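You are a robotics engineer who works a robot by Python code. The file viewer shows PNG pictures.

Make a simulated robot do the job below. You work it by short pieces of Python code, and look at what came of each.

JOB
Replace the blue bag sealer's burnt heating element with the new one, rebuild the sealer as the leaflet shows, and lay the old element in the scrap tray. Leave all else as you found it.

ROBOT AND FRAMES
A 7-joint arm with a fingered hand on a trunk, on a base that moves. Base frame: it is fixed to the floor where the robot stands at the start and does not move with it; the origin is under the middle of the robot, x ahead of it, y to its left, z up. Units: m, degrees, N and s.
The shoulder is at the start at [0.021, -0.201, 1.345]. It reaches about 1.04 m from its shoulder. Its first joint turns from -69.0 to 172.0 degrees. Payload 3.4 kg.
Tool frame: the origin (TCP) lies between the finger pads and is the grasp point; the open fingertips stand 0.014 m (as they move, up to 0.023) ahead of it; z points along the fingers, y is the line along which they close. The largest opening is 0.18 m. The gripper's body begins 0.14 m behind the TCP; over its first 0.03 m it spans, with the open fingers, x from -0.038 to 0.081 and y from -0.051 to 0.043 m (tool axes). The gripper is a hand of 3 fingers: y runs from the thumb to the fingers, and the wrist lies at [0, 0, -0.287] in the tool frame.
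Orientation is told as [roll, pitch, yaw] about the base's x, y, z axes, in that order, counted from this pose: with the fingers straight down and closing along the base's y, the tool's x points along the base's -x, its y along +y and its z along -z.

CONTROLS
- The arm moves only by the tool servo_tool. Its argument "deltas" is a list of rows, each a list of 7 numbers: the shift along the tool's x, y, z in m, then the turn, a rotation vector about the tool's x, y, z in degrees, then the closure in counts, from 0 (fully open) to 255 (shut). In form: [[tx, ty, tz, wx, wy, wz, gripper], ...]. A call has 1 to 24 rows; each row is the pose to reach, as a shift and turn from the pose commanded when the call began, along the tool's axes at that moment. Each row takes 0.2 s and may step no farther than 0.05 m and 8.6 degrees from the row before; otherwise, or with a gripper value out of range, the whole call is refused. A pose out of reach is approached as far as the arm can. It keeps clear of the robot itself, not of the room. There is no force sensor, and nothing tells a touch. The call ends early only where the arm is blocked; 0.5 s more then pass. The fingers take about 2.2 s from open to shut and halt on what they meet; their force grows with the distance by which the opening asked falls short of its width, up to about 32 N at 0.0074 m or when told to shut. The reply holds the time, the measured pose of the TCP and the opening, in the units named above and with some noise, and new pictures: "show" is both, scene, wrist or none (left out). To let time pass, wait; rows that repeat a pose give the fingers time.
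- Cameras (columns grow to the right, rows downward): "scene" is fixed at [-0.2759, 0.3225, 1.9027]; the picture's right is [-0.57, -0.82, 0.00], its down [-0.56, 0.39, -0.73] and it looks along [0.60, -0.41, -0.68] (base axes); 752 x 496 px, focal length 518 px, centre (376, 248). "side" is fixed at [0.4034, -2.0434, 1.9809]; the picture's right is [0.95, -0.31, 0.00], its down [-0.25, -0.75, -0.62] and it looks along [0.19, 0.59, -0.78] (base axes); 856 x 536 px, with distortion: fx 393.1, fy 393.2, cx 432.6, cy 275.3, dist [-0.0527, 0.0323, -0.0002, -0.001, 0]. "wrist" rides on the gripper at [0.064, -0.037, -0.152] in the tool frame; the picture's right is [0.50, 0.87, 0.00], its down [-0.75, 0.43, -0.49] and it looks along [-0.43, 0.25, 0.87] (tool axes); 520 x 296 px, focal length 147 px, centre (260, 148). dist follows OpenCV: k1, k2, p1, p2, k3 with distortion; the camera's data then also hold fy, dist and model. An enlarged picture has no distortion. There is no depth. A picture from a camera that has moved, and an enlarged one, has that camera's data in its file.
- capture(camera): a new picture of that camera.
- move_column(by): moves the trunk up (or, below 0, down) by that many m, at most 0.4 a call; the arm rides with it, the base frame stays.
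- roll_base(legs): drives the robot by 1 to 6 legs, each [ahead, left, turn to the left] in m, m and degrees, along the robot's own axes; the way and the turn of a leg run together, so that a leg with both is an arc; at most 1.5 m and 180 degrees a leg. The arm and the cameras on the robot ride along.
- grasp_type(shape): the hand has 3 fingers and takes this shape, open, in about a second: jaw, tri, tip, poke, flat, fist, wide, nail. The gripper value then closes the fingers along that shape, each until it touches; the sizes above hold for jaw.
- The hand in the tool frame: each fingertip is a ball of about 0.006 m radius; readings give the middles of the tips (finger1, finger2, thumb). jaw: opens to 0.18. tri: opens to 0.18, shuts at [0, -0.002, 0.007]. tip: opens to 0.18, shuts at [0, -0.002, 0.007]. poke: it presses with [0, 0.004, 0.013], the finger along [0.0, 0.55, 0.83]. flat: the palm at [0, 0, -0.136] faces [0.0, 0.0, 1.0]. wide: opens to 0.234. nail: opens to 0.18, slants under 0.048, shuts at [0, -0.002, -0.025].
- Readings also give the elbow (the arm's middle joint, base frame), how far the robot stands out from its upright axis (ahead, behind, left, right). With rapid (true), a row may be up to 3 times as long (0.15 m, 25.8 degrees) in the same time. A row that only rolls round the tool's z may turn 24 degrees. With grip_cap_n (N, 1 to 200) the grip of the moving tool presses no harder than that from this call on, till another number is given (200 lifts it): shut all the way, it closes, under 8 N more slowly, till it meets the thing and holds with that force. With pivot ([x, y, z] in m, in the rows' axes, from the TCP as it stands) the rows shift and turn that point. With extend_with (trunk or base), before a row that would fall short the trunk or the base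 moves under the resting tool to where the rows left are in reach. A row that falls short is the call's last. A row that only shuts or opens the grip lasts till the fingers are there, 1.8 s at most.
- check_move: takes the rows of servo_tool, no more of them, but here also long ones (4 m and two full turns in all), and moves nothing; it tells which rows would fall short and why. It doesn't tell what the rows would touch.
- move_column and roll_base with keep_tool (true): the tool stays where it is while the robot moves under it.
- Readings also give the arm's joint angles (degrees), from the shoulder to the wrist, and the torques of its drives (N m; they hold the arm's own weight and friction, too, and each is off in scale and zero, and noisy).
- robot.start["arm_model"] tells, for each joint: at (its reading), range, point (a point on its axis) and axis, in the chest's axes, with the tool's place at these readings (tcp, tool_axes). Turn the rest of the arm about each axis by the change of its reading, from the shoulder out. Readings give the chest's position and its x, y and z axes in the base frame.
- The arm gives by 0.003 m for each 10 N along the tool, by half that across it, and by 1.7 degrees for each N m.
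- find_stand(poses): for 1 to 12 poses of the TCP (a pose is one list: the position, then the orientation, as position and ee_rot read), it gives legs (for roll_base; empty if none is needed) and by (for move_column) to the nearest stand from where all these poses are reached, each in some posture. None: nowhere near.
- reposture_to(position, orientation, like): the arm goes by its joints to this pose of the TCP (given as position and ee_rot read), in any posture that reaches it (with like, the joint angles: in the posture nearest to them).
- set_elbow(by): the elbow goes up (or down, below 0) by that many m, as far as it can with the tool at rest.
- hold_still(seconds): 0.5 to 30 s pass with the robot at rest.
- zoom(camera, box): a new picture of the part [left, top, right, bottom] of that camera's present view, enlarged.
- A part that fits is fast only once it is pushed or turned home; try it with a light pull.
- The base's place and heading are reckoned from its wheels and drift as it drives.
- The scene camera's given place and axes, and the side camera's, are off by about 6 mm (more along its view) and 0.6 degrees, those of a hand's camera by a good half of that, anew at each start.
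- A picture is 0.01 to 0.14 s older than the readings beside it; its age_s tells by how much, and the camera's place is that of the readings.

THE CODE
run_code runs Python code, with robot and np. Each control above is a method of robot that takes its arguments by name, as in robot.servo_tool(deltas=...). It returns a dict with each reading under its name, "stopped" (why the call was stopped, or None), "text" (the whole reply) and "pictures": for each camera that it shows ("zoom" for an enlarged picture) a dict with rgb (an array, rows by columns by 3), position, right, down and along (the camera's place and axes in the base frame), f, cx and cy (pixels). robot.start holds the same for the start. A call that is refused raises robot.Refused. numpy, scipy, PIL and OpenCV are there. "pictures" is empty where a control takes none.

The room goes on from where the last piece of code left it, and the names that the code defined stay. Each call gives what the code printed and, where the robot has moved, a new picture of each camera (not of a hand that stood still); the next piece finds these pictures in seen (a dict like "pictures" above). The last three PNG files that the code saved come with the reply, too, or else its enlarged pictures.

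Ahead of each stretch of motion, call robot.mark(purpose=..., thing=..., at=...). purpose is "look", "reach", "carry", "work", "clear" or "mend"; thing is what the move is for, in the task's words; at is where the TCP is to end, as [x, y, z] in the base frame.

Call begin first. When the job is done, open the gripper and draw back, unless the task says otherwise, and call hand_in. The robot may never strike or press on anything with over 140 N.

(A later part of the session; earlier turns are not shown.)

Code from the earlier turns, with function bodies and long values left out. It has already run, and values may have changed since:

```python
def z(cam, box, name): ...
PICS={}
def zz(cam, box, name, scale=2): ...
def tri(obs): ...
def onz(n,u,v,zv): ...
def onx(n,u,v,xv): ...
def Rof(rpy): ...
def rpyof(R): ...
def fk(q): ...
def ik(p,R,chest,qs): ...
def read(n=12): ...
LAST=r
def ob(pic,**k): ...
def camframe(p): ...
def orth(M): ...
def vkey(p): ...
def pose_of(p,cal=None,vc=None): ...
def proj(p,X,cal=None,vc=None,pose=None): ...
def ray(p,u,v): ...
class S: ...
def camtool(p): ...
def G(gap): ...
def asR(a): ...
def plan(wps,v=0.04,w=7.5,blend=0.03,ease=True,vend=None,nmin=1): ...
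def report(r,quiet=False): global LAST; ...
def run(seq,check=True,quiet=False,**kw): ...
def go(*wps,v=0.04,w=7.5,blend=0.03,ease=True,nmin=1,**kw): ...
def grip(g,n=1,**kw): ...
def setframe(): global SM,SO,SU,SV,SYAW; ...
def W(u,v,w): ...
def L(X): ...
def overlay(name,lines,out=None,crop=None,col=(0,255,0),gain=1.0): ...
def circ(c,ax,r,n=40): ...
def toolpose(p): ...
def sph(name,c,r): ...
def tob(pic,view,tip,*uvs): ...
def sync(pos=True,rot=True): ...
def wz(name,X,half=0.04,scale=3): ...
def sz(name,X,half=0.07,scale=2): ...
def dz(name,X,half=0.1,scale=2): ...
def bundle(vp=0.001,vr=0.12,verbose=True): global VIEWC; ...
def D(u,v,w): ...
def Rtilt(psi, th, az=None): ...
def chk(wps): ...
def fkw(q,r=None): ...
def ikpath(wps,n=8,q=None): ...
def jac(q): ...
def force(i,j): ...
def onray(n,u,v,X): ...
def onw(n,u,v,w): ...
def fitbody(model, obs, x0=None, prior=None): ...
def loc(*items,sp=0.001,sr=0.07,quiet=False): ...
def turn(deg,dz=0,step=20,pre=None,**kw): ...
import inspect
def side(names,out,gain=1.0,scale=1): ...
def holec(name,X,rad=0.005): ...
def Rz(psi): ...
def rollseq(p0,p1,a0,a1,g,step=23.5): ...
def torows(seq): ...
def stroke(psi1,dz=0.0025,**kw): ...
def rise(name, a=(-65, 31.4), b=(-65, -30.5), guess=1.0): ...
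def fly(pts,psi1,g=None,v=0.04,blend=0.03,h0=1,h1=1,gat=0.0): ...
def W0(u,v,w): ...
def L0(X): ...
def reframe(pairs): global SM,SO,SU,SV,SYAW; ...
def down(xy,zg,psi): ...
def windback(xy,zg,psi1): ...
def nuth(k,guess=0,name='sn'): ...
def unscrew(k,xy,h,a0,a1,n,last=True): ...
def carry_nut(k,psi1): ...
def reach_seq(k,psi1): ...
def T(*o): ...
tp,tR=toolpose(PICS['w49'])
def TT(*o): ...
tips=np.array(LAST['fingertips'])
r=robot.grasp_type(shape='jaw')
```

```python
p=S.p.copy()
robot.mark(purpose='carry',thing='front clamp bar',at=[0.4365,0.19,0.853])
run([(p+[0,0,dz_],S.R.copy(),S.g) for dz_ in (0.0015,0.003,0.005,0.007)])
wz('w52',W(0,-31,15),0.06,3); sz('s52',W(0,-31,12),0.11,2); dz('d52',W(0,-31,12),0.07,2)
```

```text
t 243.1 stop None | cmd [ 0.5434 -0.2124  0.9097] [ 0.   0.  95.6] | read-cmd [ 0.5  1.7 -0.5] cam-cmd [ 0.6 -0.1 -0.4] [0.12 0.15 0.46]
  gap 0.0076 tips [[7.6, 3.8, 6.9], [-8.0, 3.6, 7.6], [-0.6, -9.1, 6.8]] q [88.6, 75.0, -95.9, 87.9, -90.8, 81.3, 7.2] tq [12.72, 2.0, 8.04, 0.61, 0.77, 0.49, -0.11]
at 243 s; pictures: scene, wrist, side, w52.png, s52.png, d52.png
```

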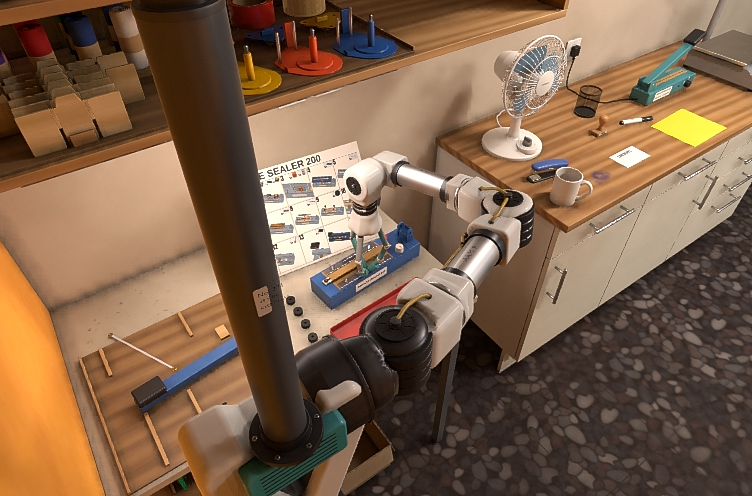

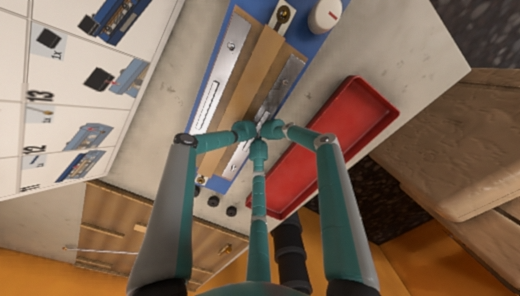

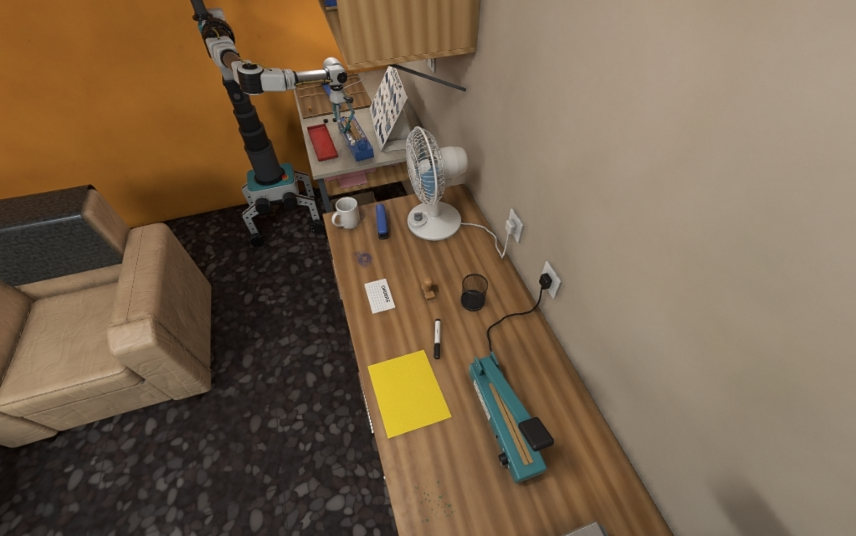

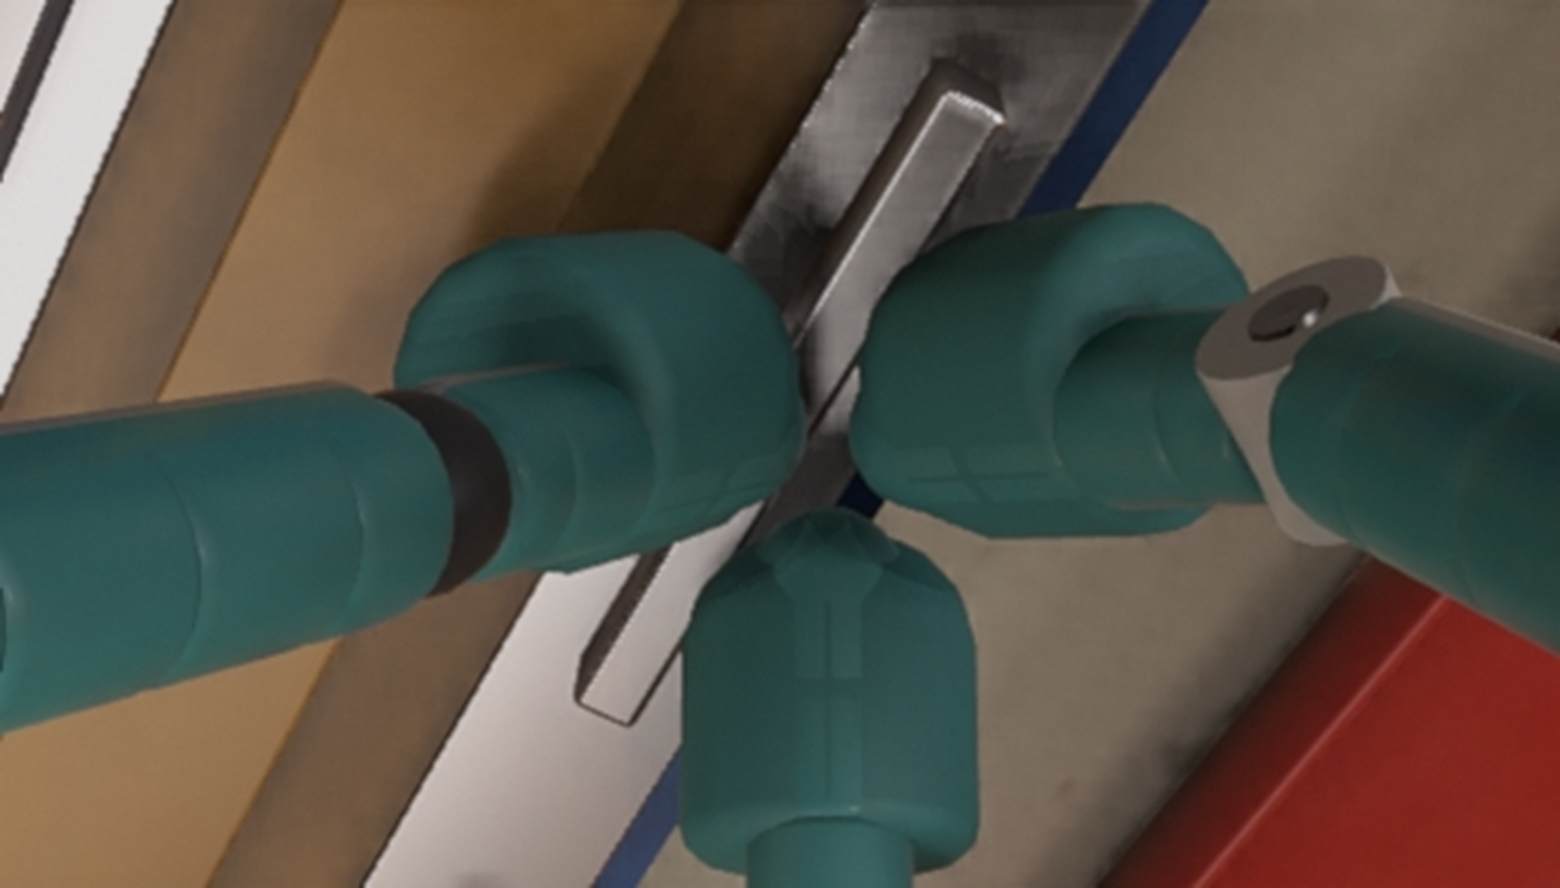

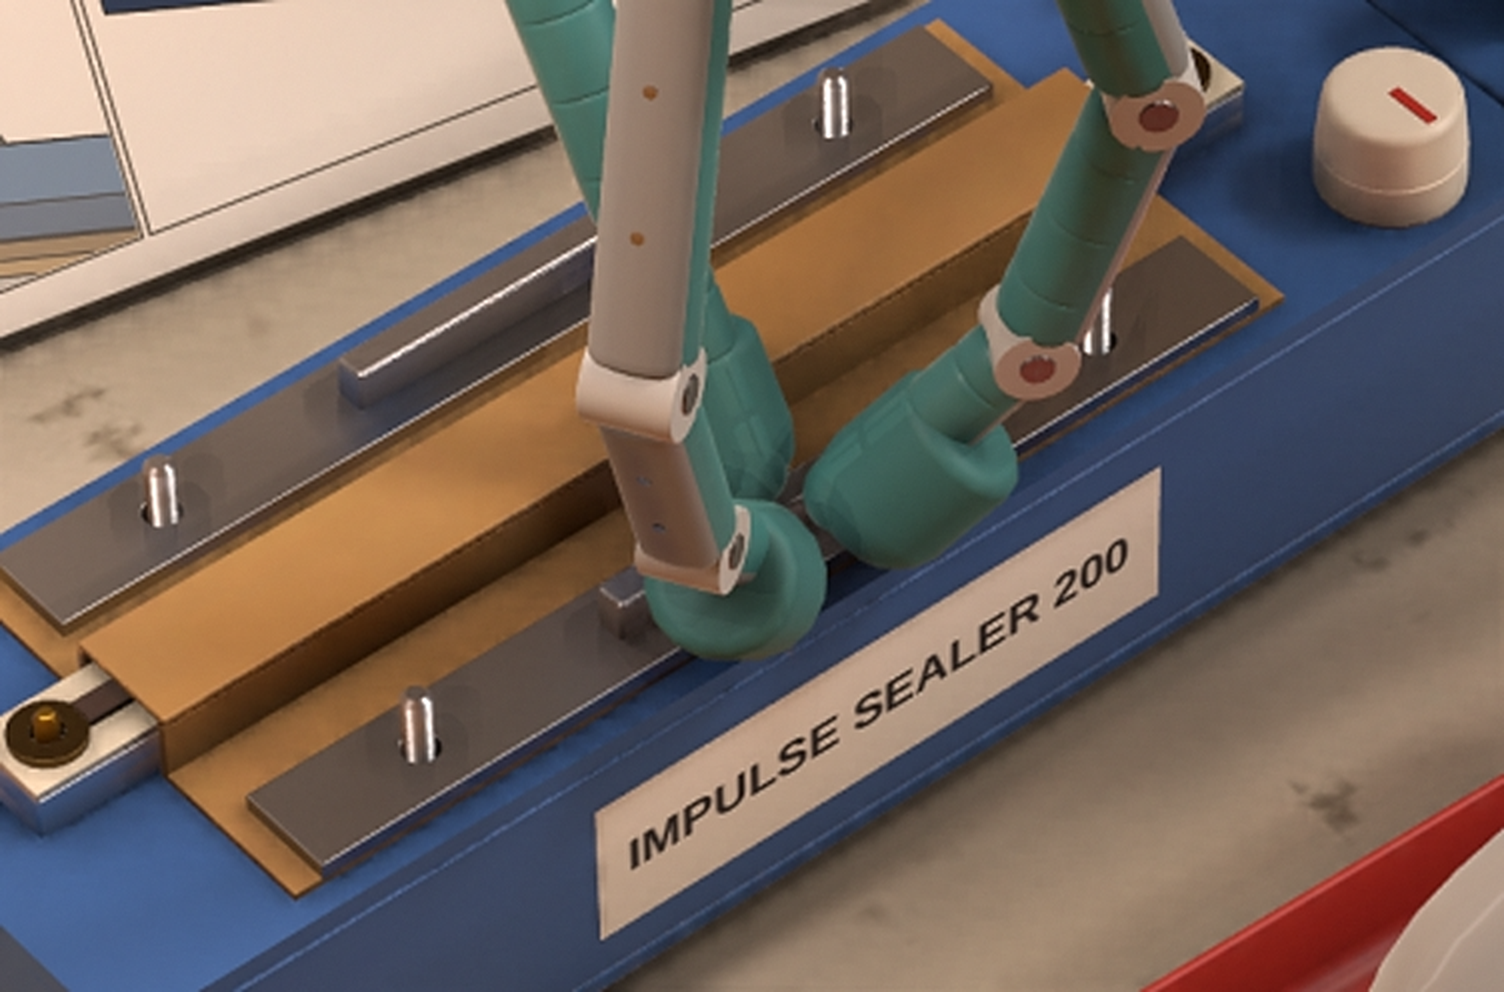

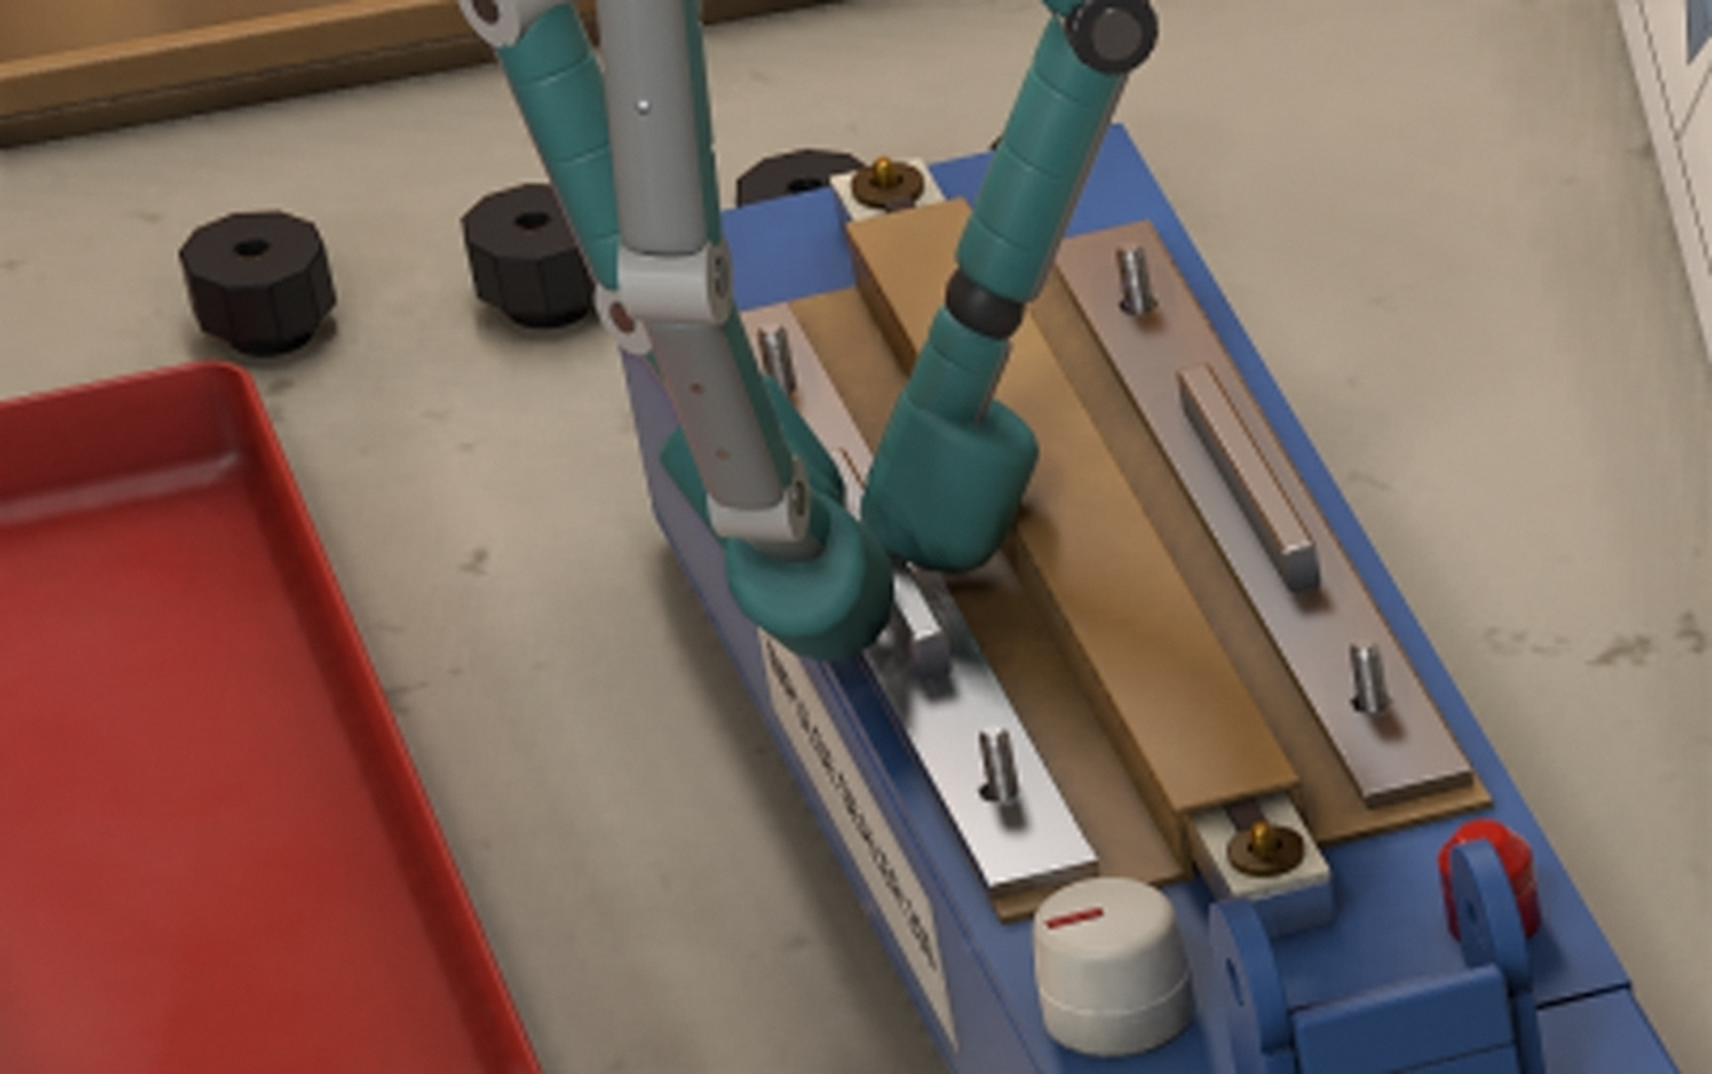

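```python
def tipsW(i,pic=None):
    e=S.log[i]
    if pic: tp,tR=toolpose(PICS[pic])
    else: tp,tR=e[4],e[5]
    return [tp+tR@np.array(t) for t in e[8]]
for i in range(len(S.log)-9,len(S.log)): print(i,L(S.log[i][0]).round(1),L(S.log[i][4]).round(1),(np.array(S.log[i][8])*1000).round(1).tolist())
i47=[i for i in range(len(S.log)) if abs(L(S.log[i][0])[2]-18.4)<0.01 and abs(L(S.log[i][0])[1]+34.5)<0.01][0]
tw=tipsW(i47);print([L(t).round(1) for t in tw])
overlay('s47',[sph('s47',t,0.006) for t in tw]+tw,'o1',gain=1.5)
overlay('d47',[sph('d47',t,0.006) for t in tw]+tw,'o2',gain=1.5,crop=(500,250,1300,800))
tw=[S.log[i47][4]*0+toolpose(PICS['w47'])[0]+toolpose(PICS['w47'])[1]@np.array(t) for t in S.log[i47][8]]
overlay('w47',[sph('w47',t,0.006) for t in tw]+tw,'o3',gain=1.8)
```

```text
69 [  0.  -34.5  18.4] [ -0.4 -34.3  18.2] [[14.3, 7.9, 7.0], [-13.7, 8.1, 6.7], [0.3, -15.3, 6.6]]
70 [  0.  -34.6  17.4] [ -1.1 -34.1  21.4] [[3.4, 2.6, 3.7], [-3.7, 3.5, 5.1], [0.2, -6.2, 3.9]]
71 [  0.  -34.5  62. ] [  0.5 -33.5  61. ] [[23.7, 12.2, 6.7], [-23.5, 12.8, 7.5], [-0.6, -27.0, 6.7]]
72 [  0.  -34.5  62. ] [  0.3 -33.4  61.1] [[83.7, 47.7, 8.3], [-82.6, 47.6, 8.6], [-0.1, -96.3, 7.8]]
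73 [  0.  -34.5  50. ] [  0.7 -33.9  49.8] [[14.8, 8.2, -25.0], [-15.3, 9.2, -24.2], [-0.5, -16.4, -25.1]]
74 [  0.  -34.5  50. ] [  0.7 -33.9  49.9] [[82.1, 48.6, 7.8], [-82.4, 48.3, 7.8], [-0.3, -90.9, 7.3]]
75 [  0.  -35.6  16.9] [  0.2 -34.6  17. ] [[14.8, 6.9, 6.7], [-15.1, 8.0, 7.4], [0.1, -16.2, 6.1]]
76 [  0.  -35.6  16.9] [ -0.6 -34.8  18.3] [[4.8, 4.3, 6.1], [-5.7, 3.5, 6.0], [0.4, -8.4, 6.4]]
77 [  0.  -35.6  23.9] [  0.1 -35.   23.5] [[7.6, 3.8, 6.9], [-8.0, 3.6, 7.6], [-0.6, -9.1, 6.8]]
[array([ 13.9, -42.1,  11.3]), array([-14.1, -42.5,  11.6]), array([ -0.2, -19. ,  11.6])]
at 243 s; pictures: o1.png, o2.png, o3.png
```

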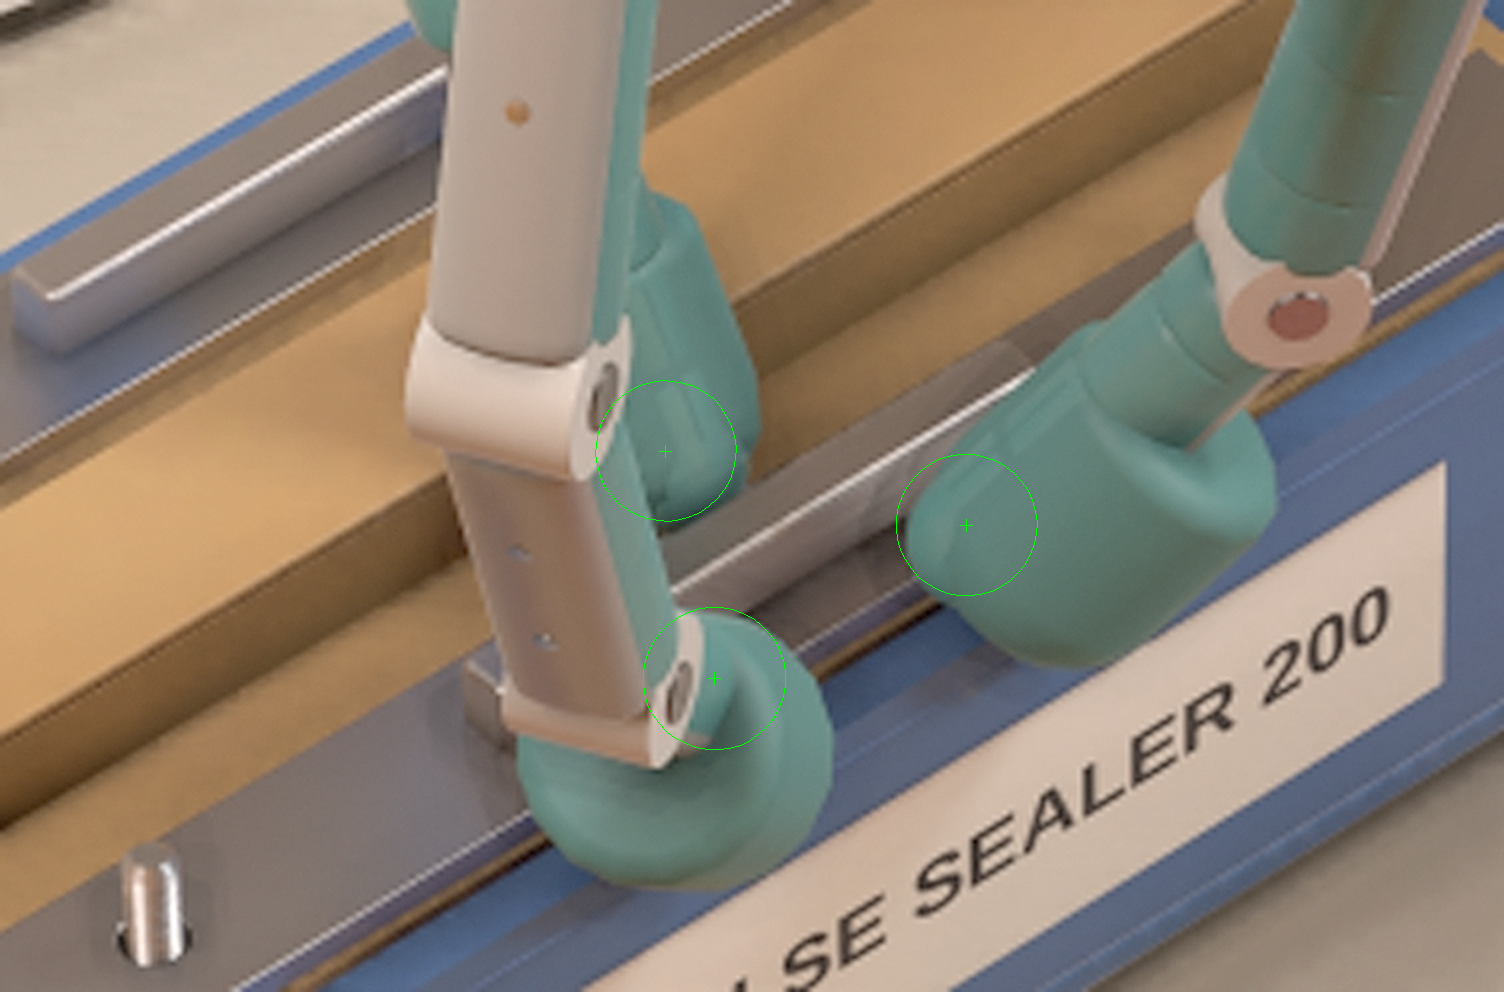

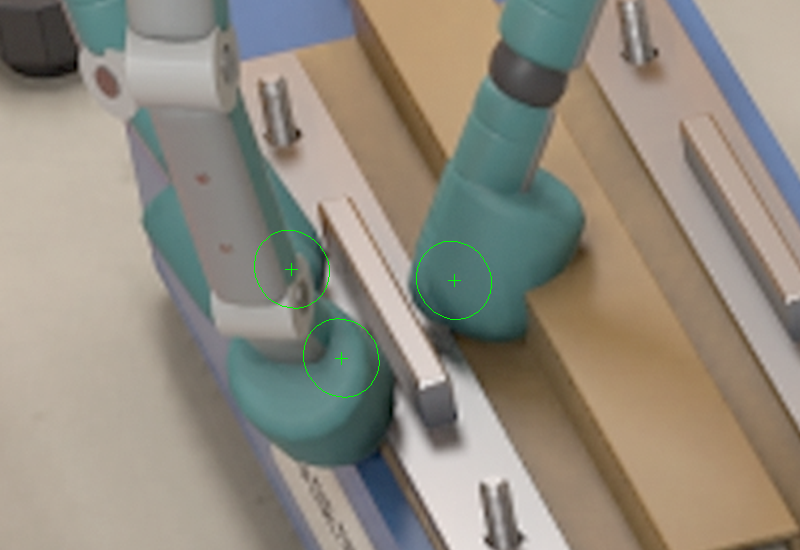

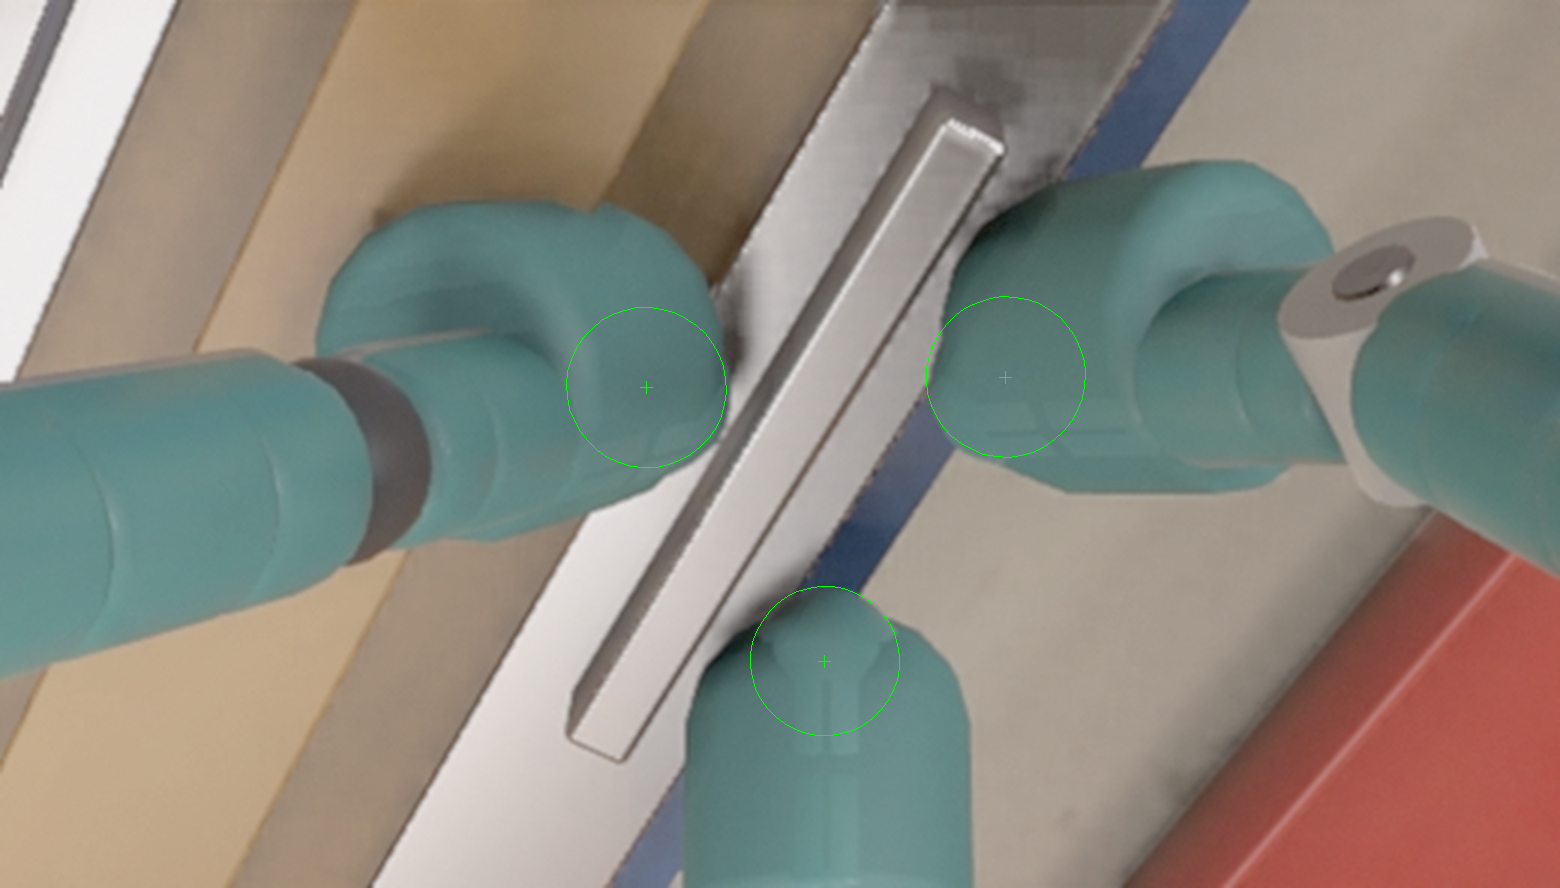

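```python
robot.mark(purpose='mend',thing='front clamp bar',at=[float(x) for x in W(0,-34.6,18)])
R=S.R.copy()
def st(tag=''):
    e=S.log[-1];print('   ',tag,'TCP',L(e[4]).round(1),'tipsW',[L(t).round(1).tolist() for t in tipsW(-1)])
run([(W(0,-34.9,23.9),R,G(0.020)),(W(0,-34.7,21),R,G(0.020)),(W(0,-34.7,18.0),R,G(0.020))],grip_cap_n=2.5);st('open');I0=len(S.log)-1
for g in (0.0155,0.012):
    grip(G(g));st(g);print(force(I0,-1)[0])
wz('w53',W(0,-31,10),0.05,3); dz('d53',W(0,-31,12),0.07,2)
```

```text
t 244.3 stop None | cmd [ 0.5443 -0.2123  0.9038] [ 0.   0.  95.6] | read-cmd [-0.4  2.5  1.5] cam-cmd [-1.   0.3  0.5] [0.12 0.13 0.17]
  gap 0.0215 tips [[14.5, 8.1, 7.2], [-14.0, 7.9, 7.0], [-0.1, -16.3, 6.9]] q [88.1, 74.7, -96.0, 87.5, -90.8, 80.8, 7.0] tq [12.16, 0.48, 8.11, 0.79, 0.82, -0.28, -0.04]
    open TCP [ -0.4 -35.7  18.5] tipsW [[14.1, -43.8, 11.2], [-14.4, -43.7, 11.5], [-0.6, -19.4, 11.5]]
t 245.5 stop None | cmd [ 0.5443 -0.2123  0.9038] [ 0.   0.  95.6] | read-cmd [ 0.3  2.2 -1.1] cam-cmd [ 0.7  2.  -1.1] [0.08 0.2  0.3 ]
  gap 0.0153 tips [[8.8, 5.5, 4.8], [-8.9, 7.3, 7.6], [0.4, -13.0, 6.8]] q [87.9, 74.6, -96.0, 87.5, -90.9, 80.7, 7.1] tq [13.46, 1.99, 8.55, 1.21, 0.79, -0.02, -0.03]
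    0.0155 TCP [ -1.9 -33.8  16.9] tipsW [[6.9, -39.2, 12.1], [-10.8, -41.1, 9.3], [-1.6, -20.8, 10.0]]
[ 0.6 -1.2  3. ]
t 246.2 stop None | cmd [ 0.5443 -0.2123  0.9038] [ 0.   0.  95.6] | read-cmd [ 0.5  2.  -1.1] cam-cmd [ 0.9  1.8 -1. ] [0.08 0.18 0.29]
  gap 0.0144 tips [[6.9, 3.9, 5.4], [-8.3, 7.2, 6.3], [0.4, -13.0, 6.8]] q [87.9, 74.7, -96.0, 87.5, -90.9, 80.6, 7.1] tq [12.81, 1.52, 8.13, 1.05, 0.79, 0.04, -0.03]
    0.012 TCP [ -1.7 -33.6  17. ] tipsW [[5.2, -37.5, 11.6], [-10.0, -40.8, 10.7], [-1.4, -20.6, 10.1]]
[ 0.5 -1.3  1.8]
at 246 s; pictures: scene, wrist, side, w53.png, d53.png
```

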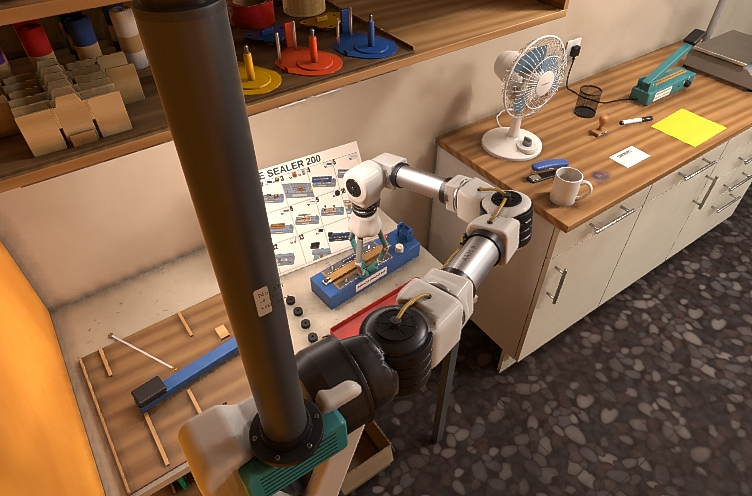

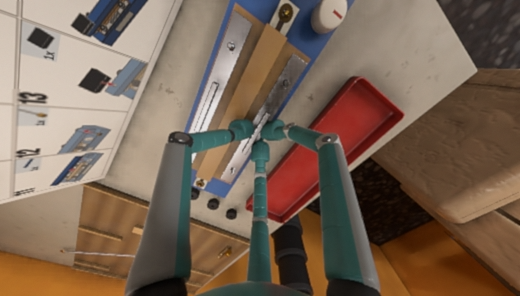

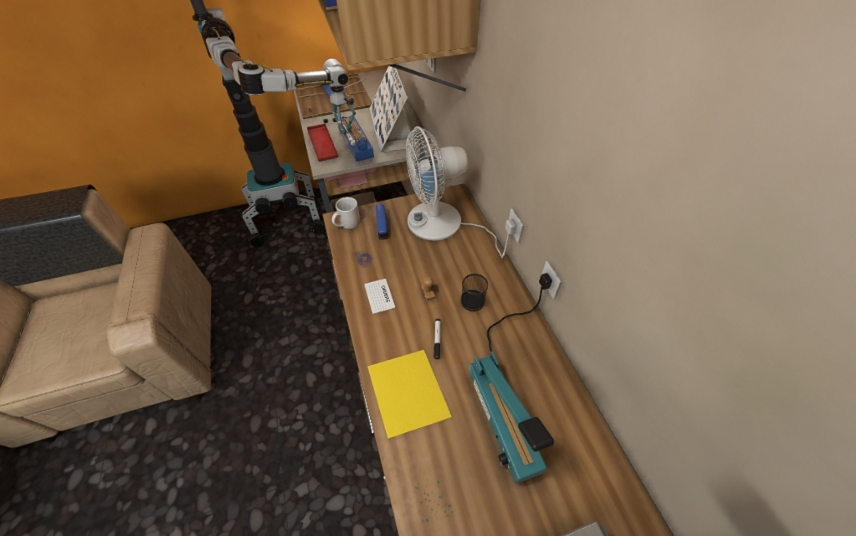

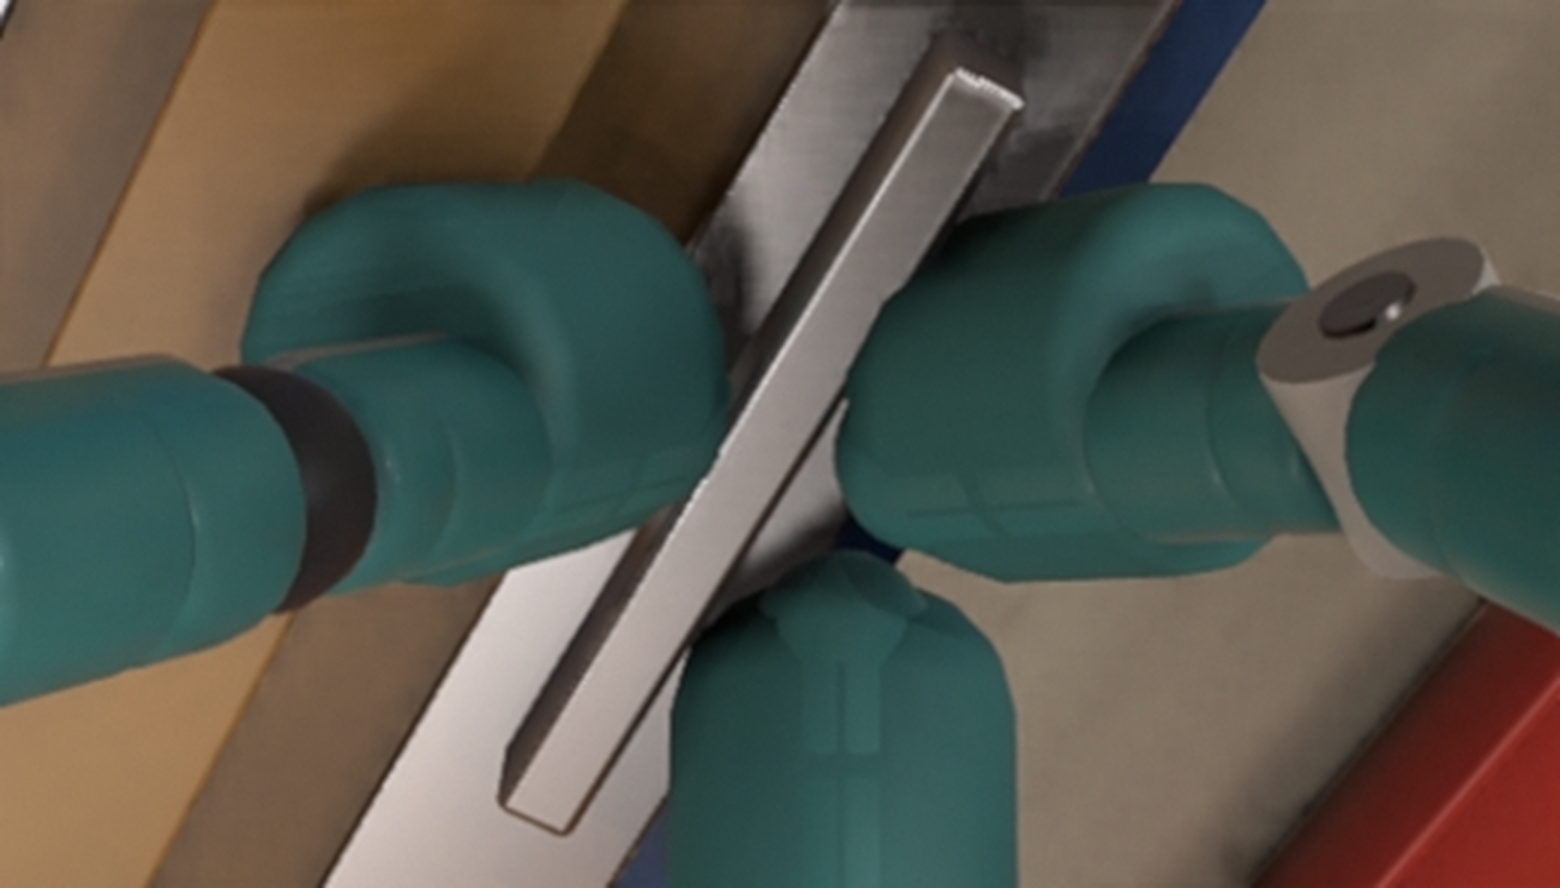

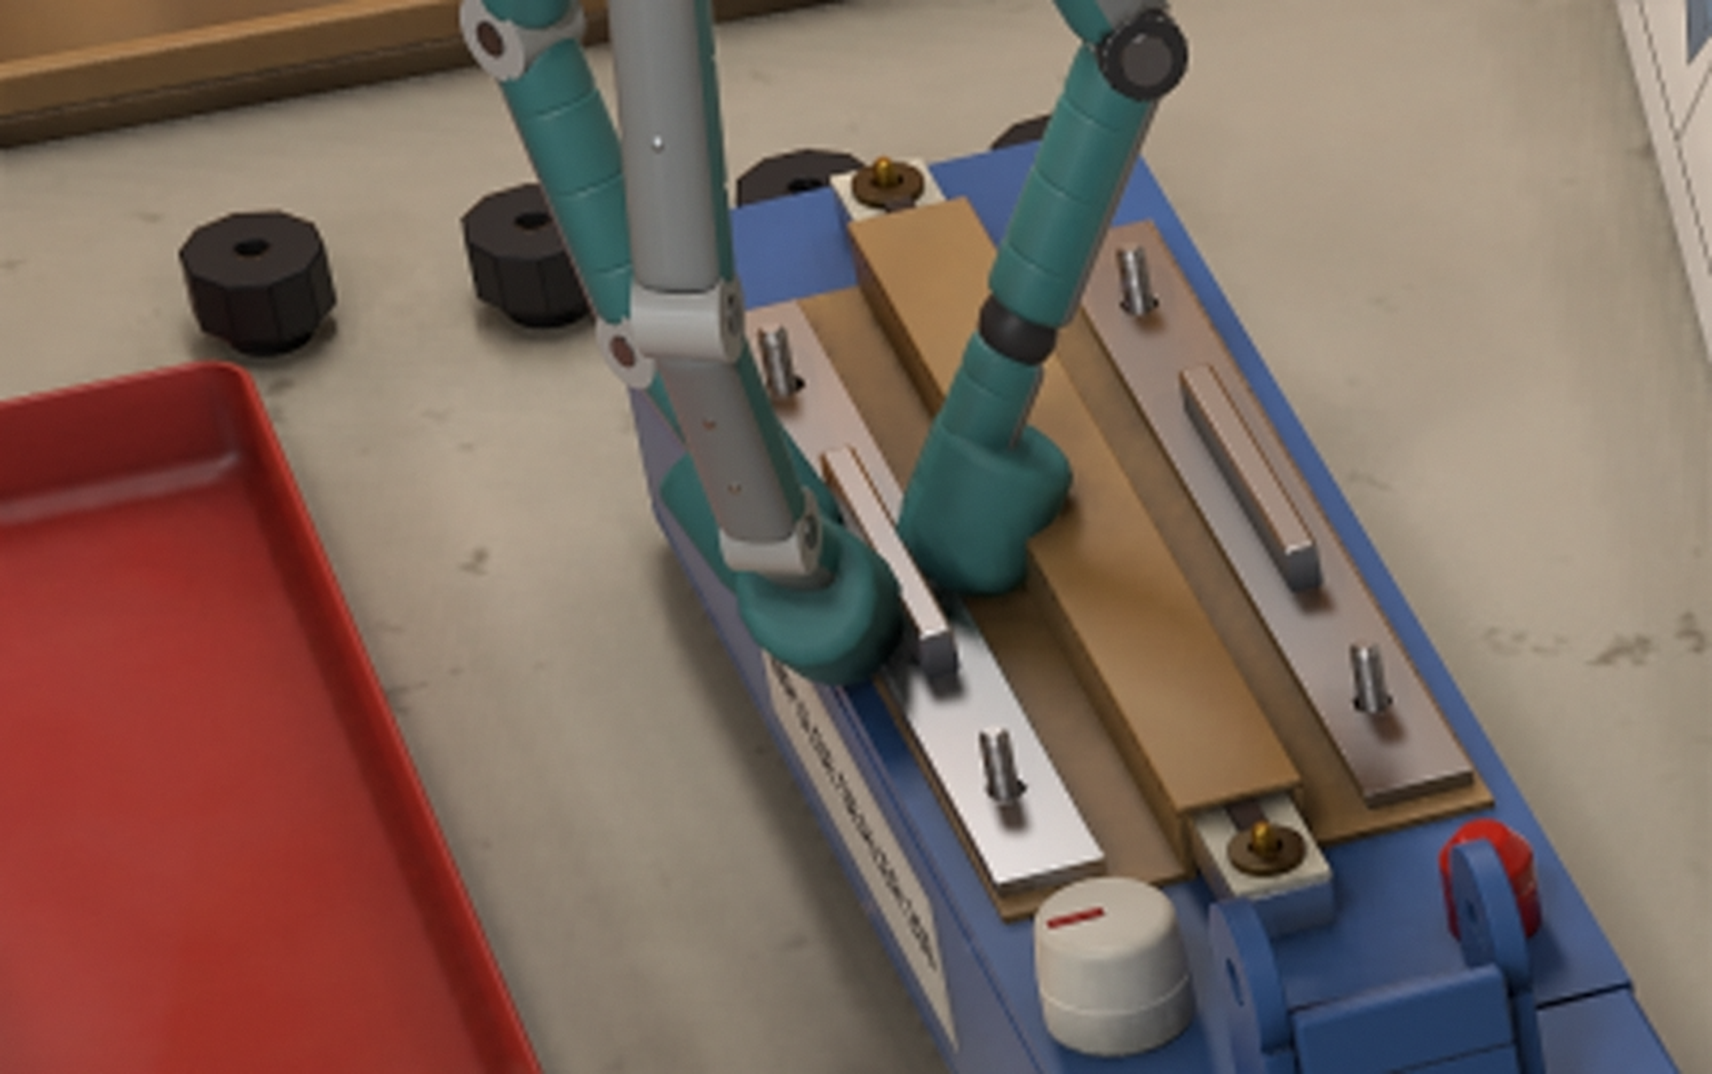

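```python
p=S.p.copy()
robot.mark(purpose='carry',thing='front clamp bar',at=[0.4365,0.19,0.853])
run([(p+[0,0,dz_],S.R.copy(),S.g) for dz_ in (0.001,0.0025,0.004,0.006)]);st()
wz('w54',W(0,-31,15),0.06,3); sz('s54',W(0,-31,12),0.11,2); dz('d54',W(0,-31,12),0.07,2)
```

```text
t 247.5 stop None | cmd [ 0.5443 -0.2123  0.9098] [ 0.   0.  95.6] | read-cmd [-0.4  1.8 -1.7] cam-cmd [-0.2 -0.4 -2.3] [0.   0.31 0.33]
  gap 0.0126 tips [[8.2, 5.5, 5.3], [-8.8, 4.7, 6.1], [-0.4, -10.9, 6.8]] q [88.3, 74.8, -95.7, 87.6, -90.8, 81.4, 7.1] tq [13.27, 1.27, 8.66, 0.79, 0.93, 0.22, -0.1]
     TCP [  0.4 -34.9  21.7] tipsW [[8.6, -40.4, 16.4], [-8.4, -39.7, 15.6], [-0.1, -24.1, 14.8]]
at 248 s; pictures: scene, wrist, side, w54.png, s54.png, d54.png
```

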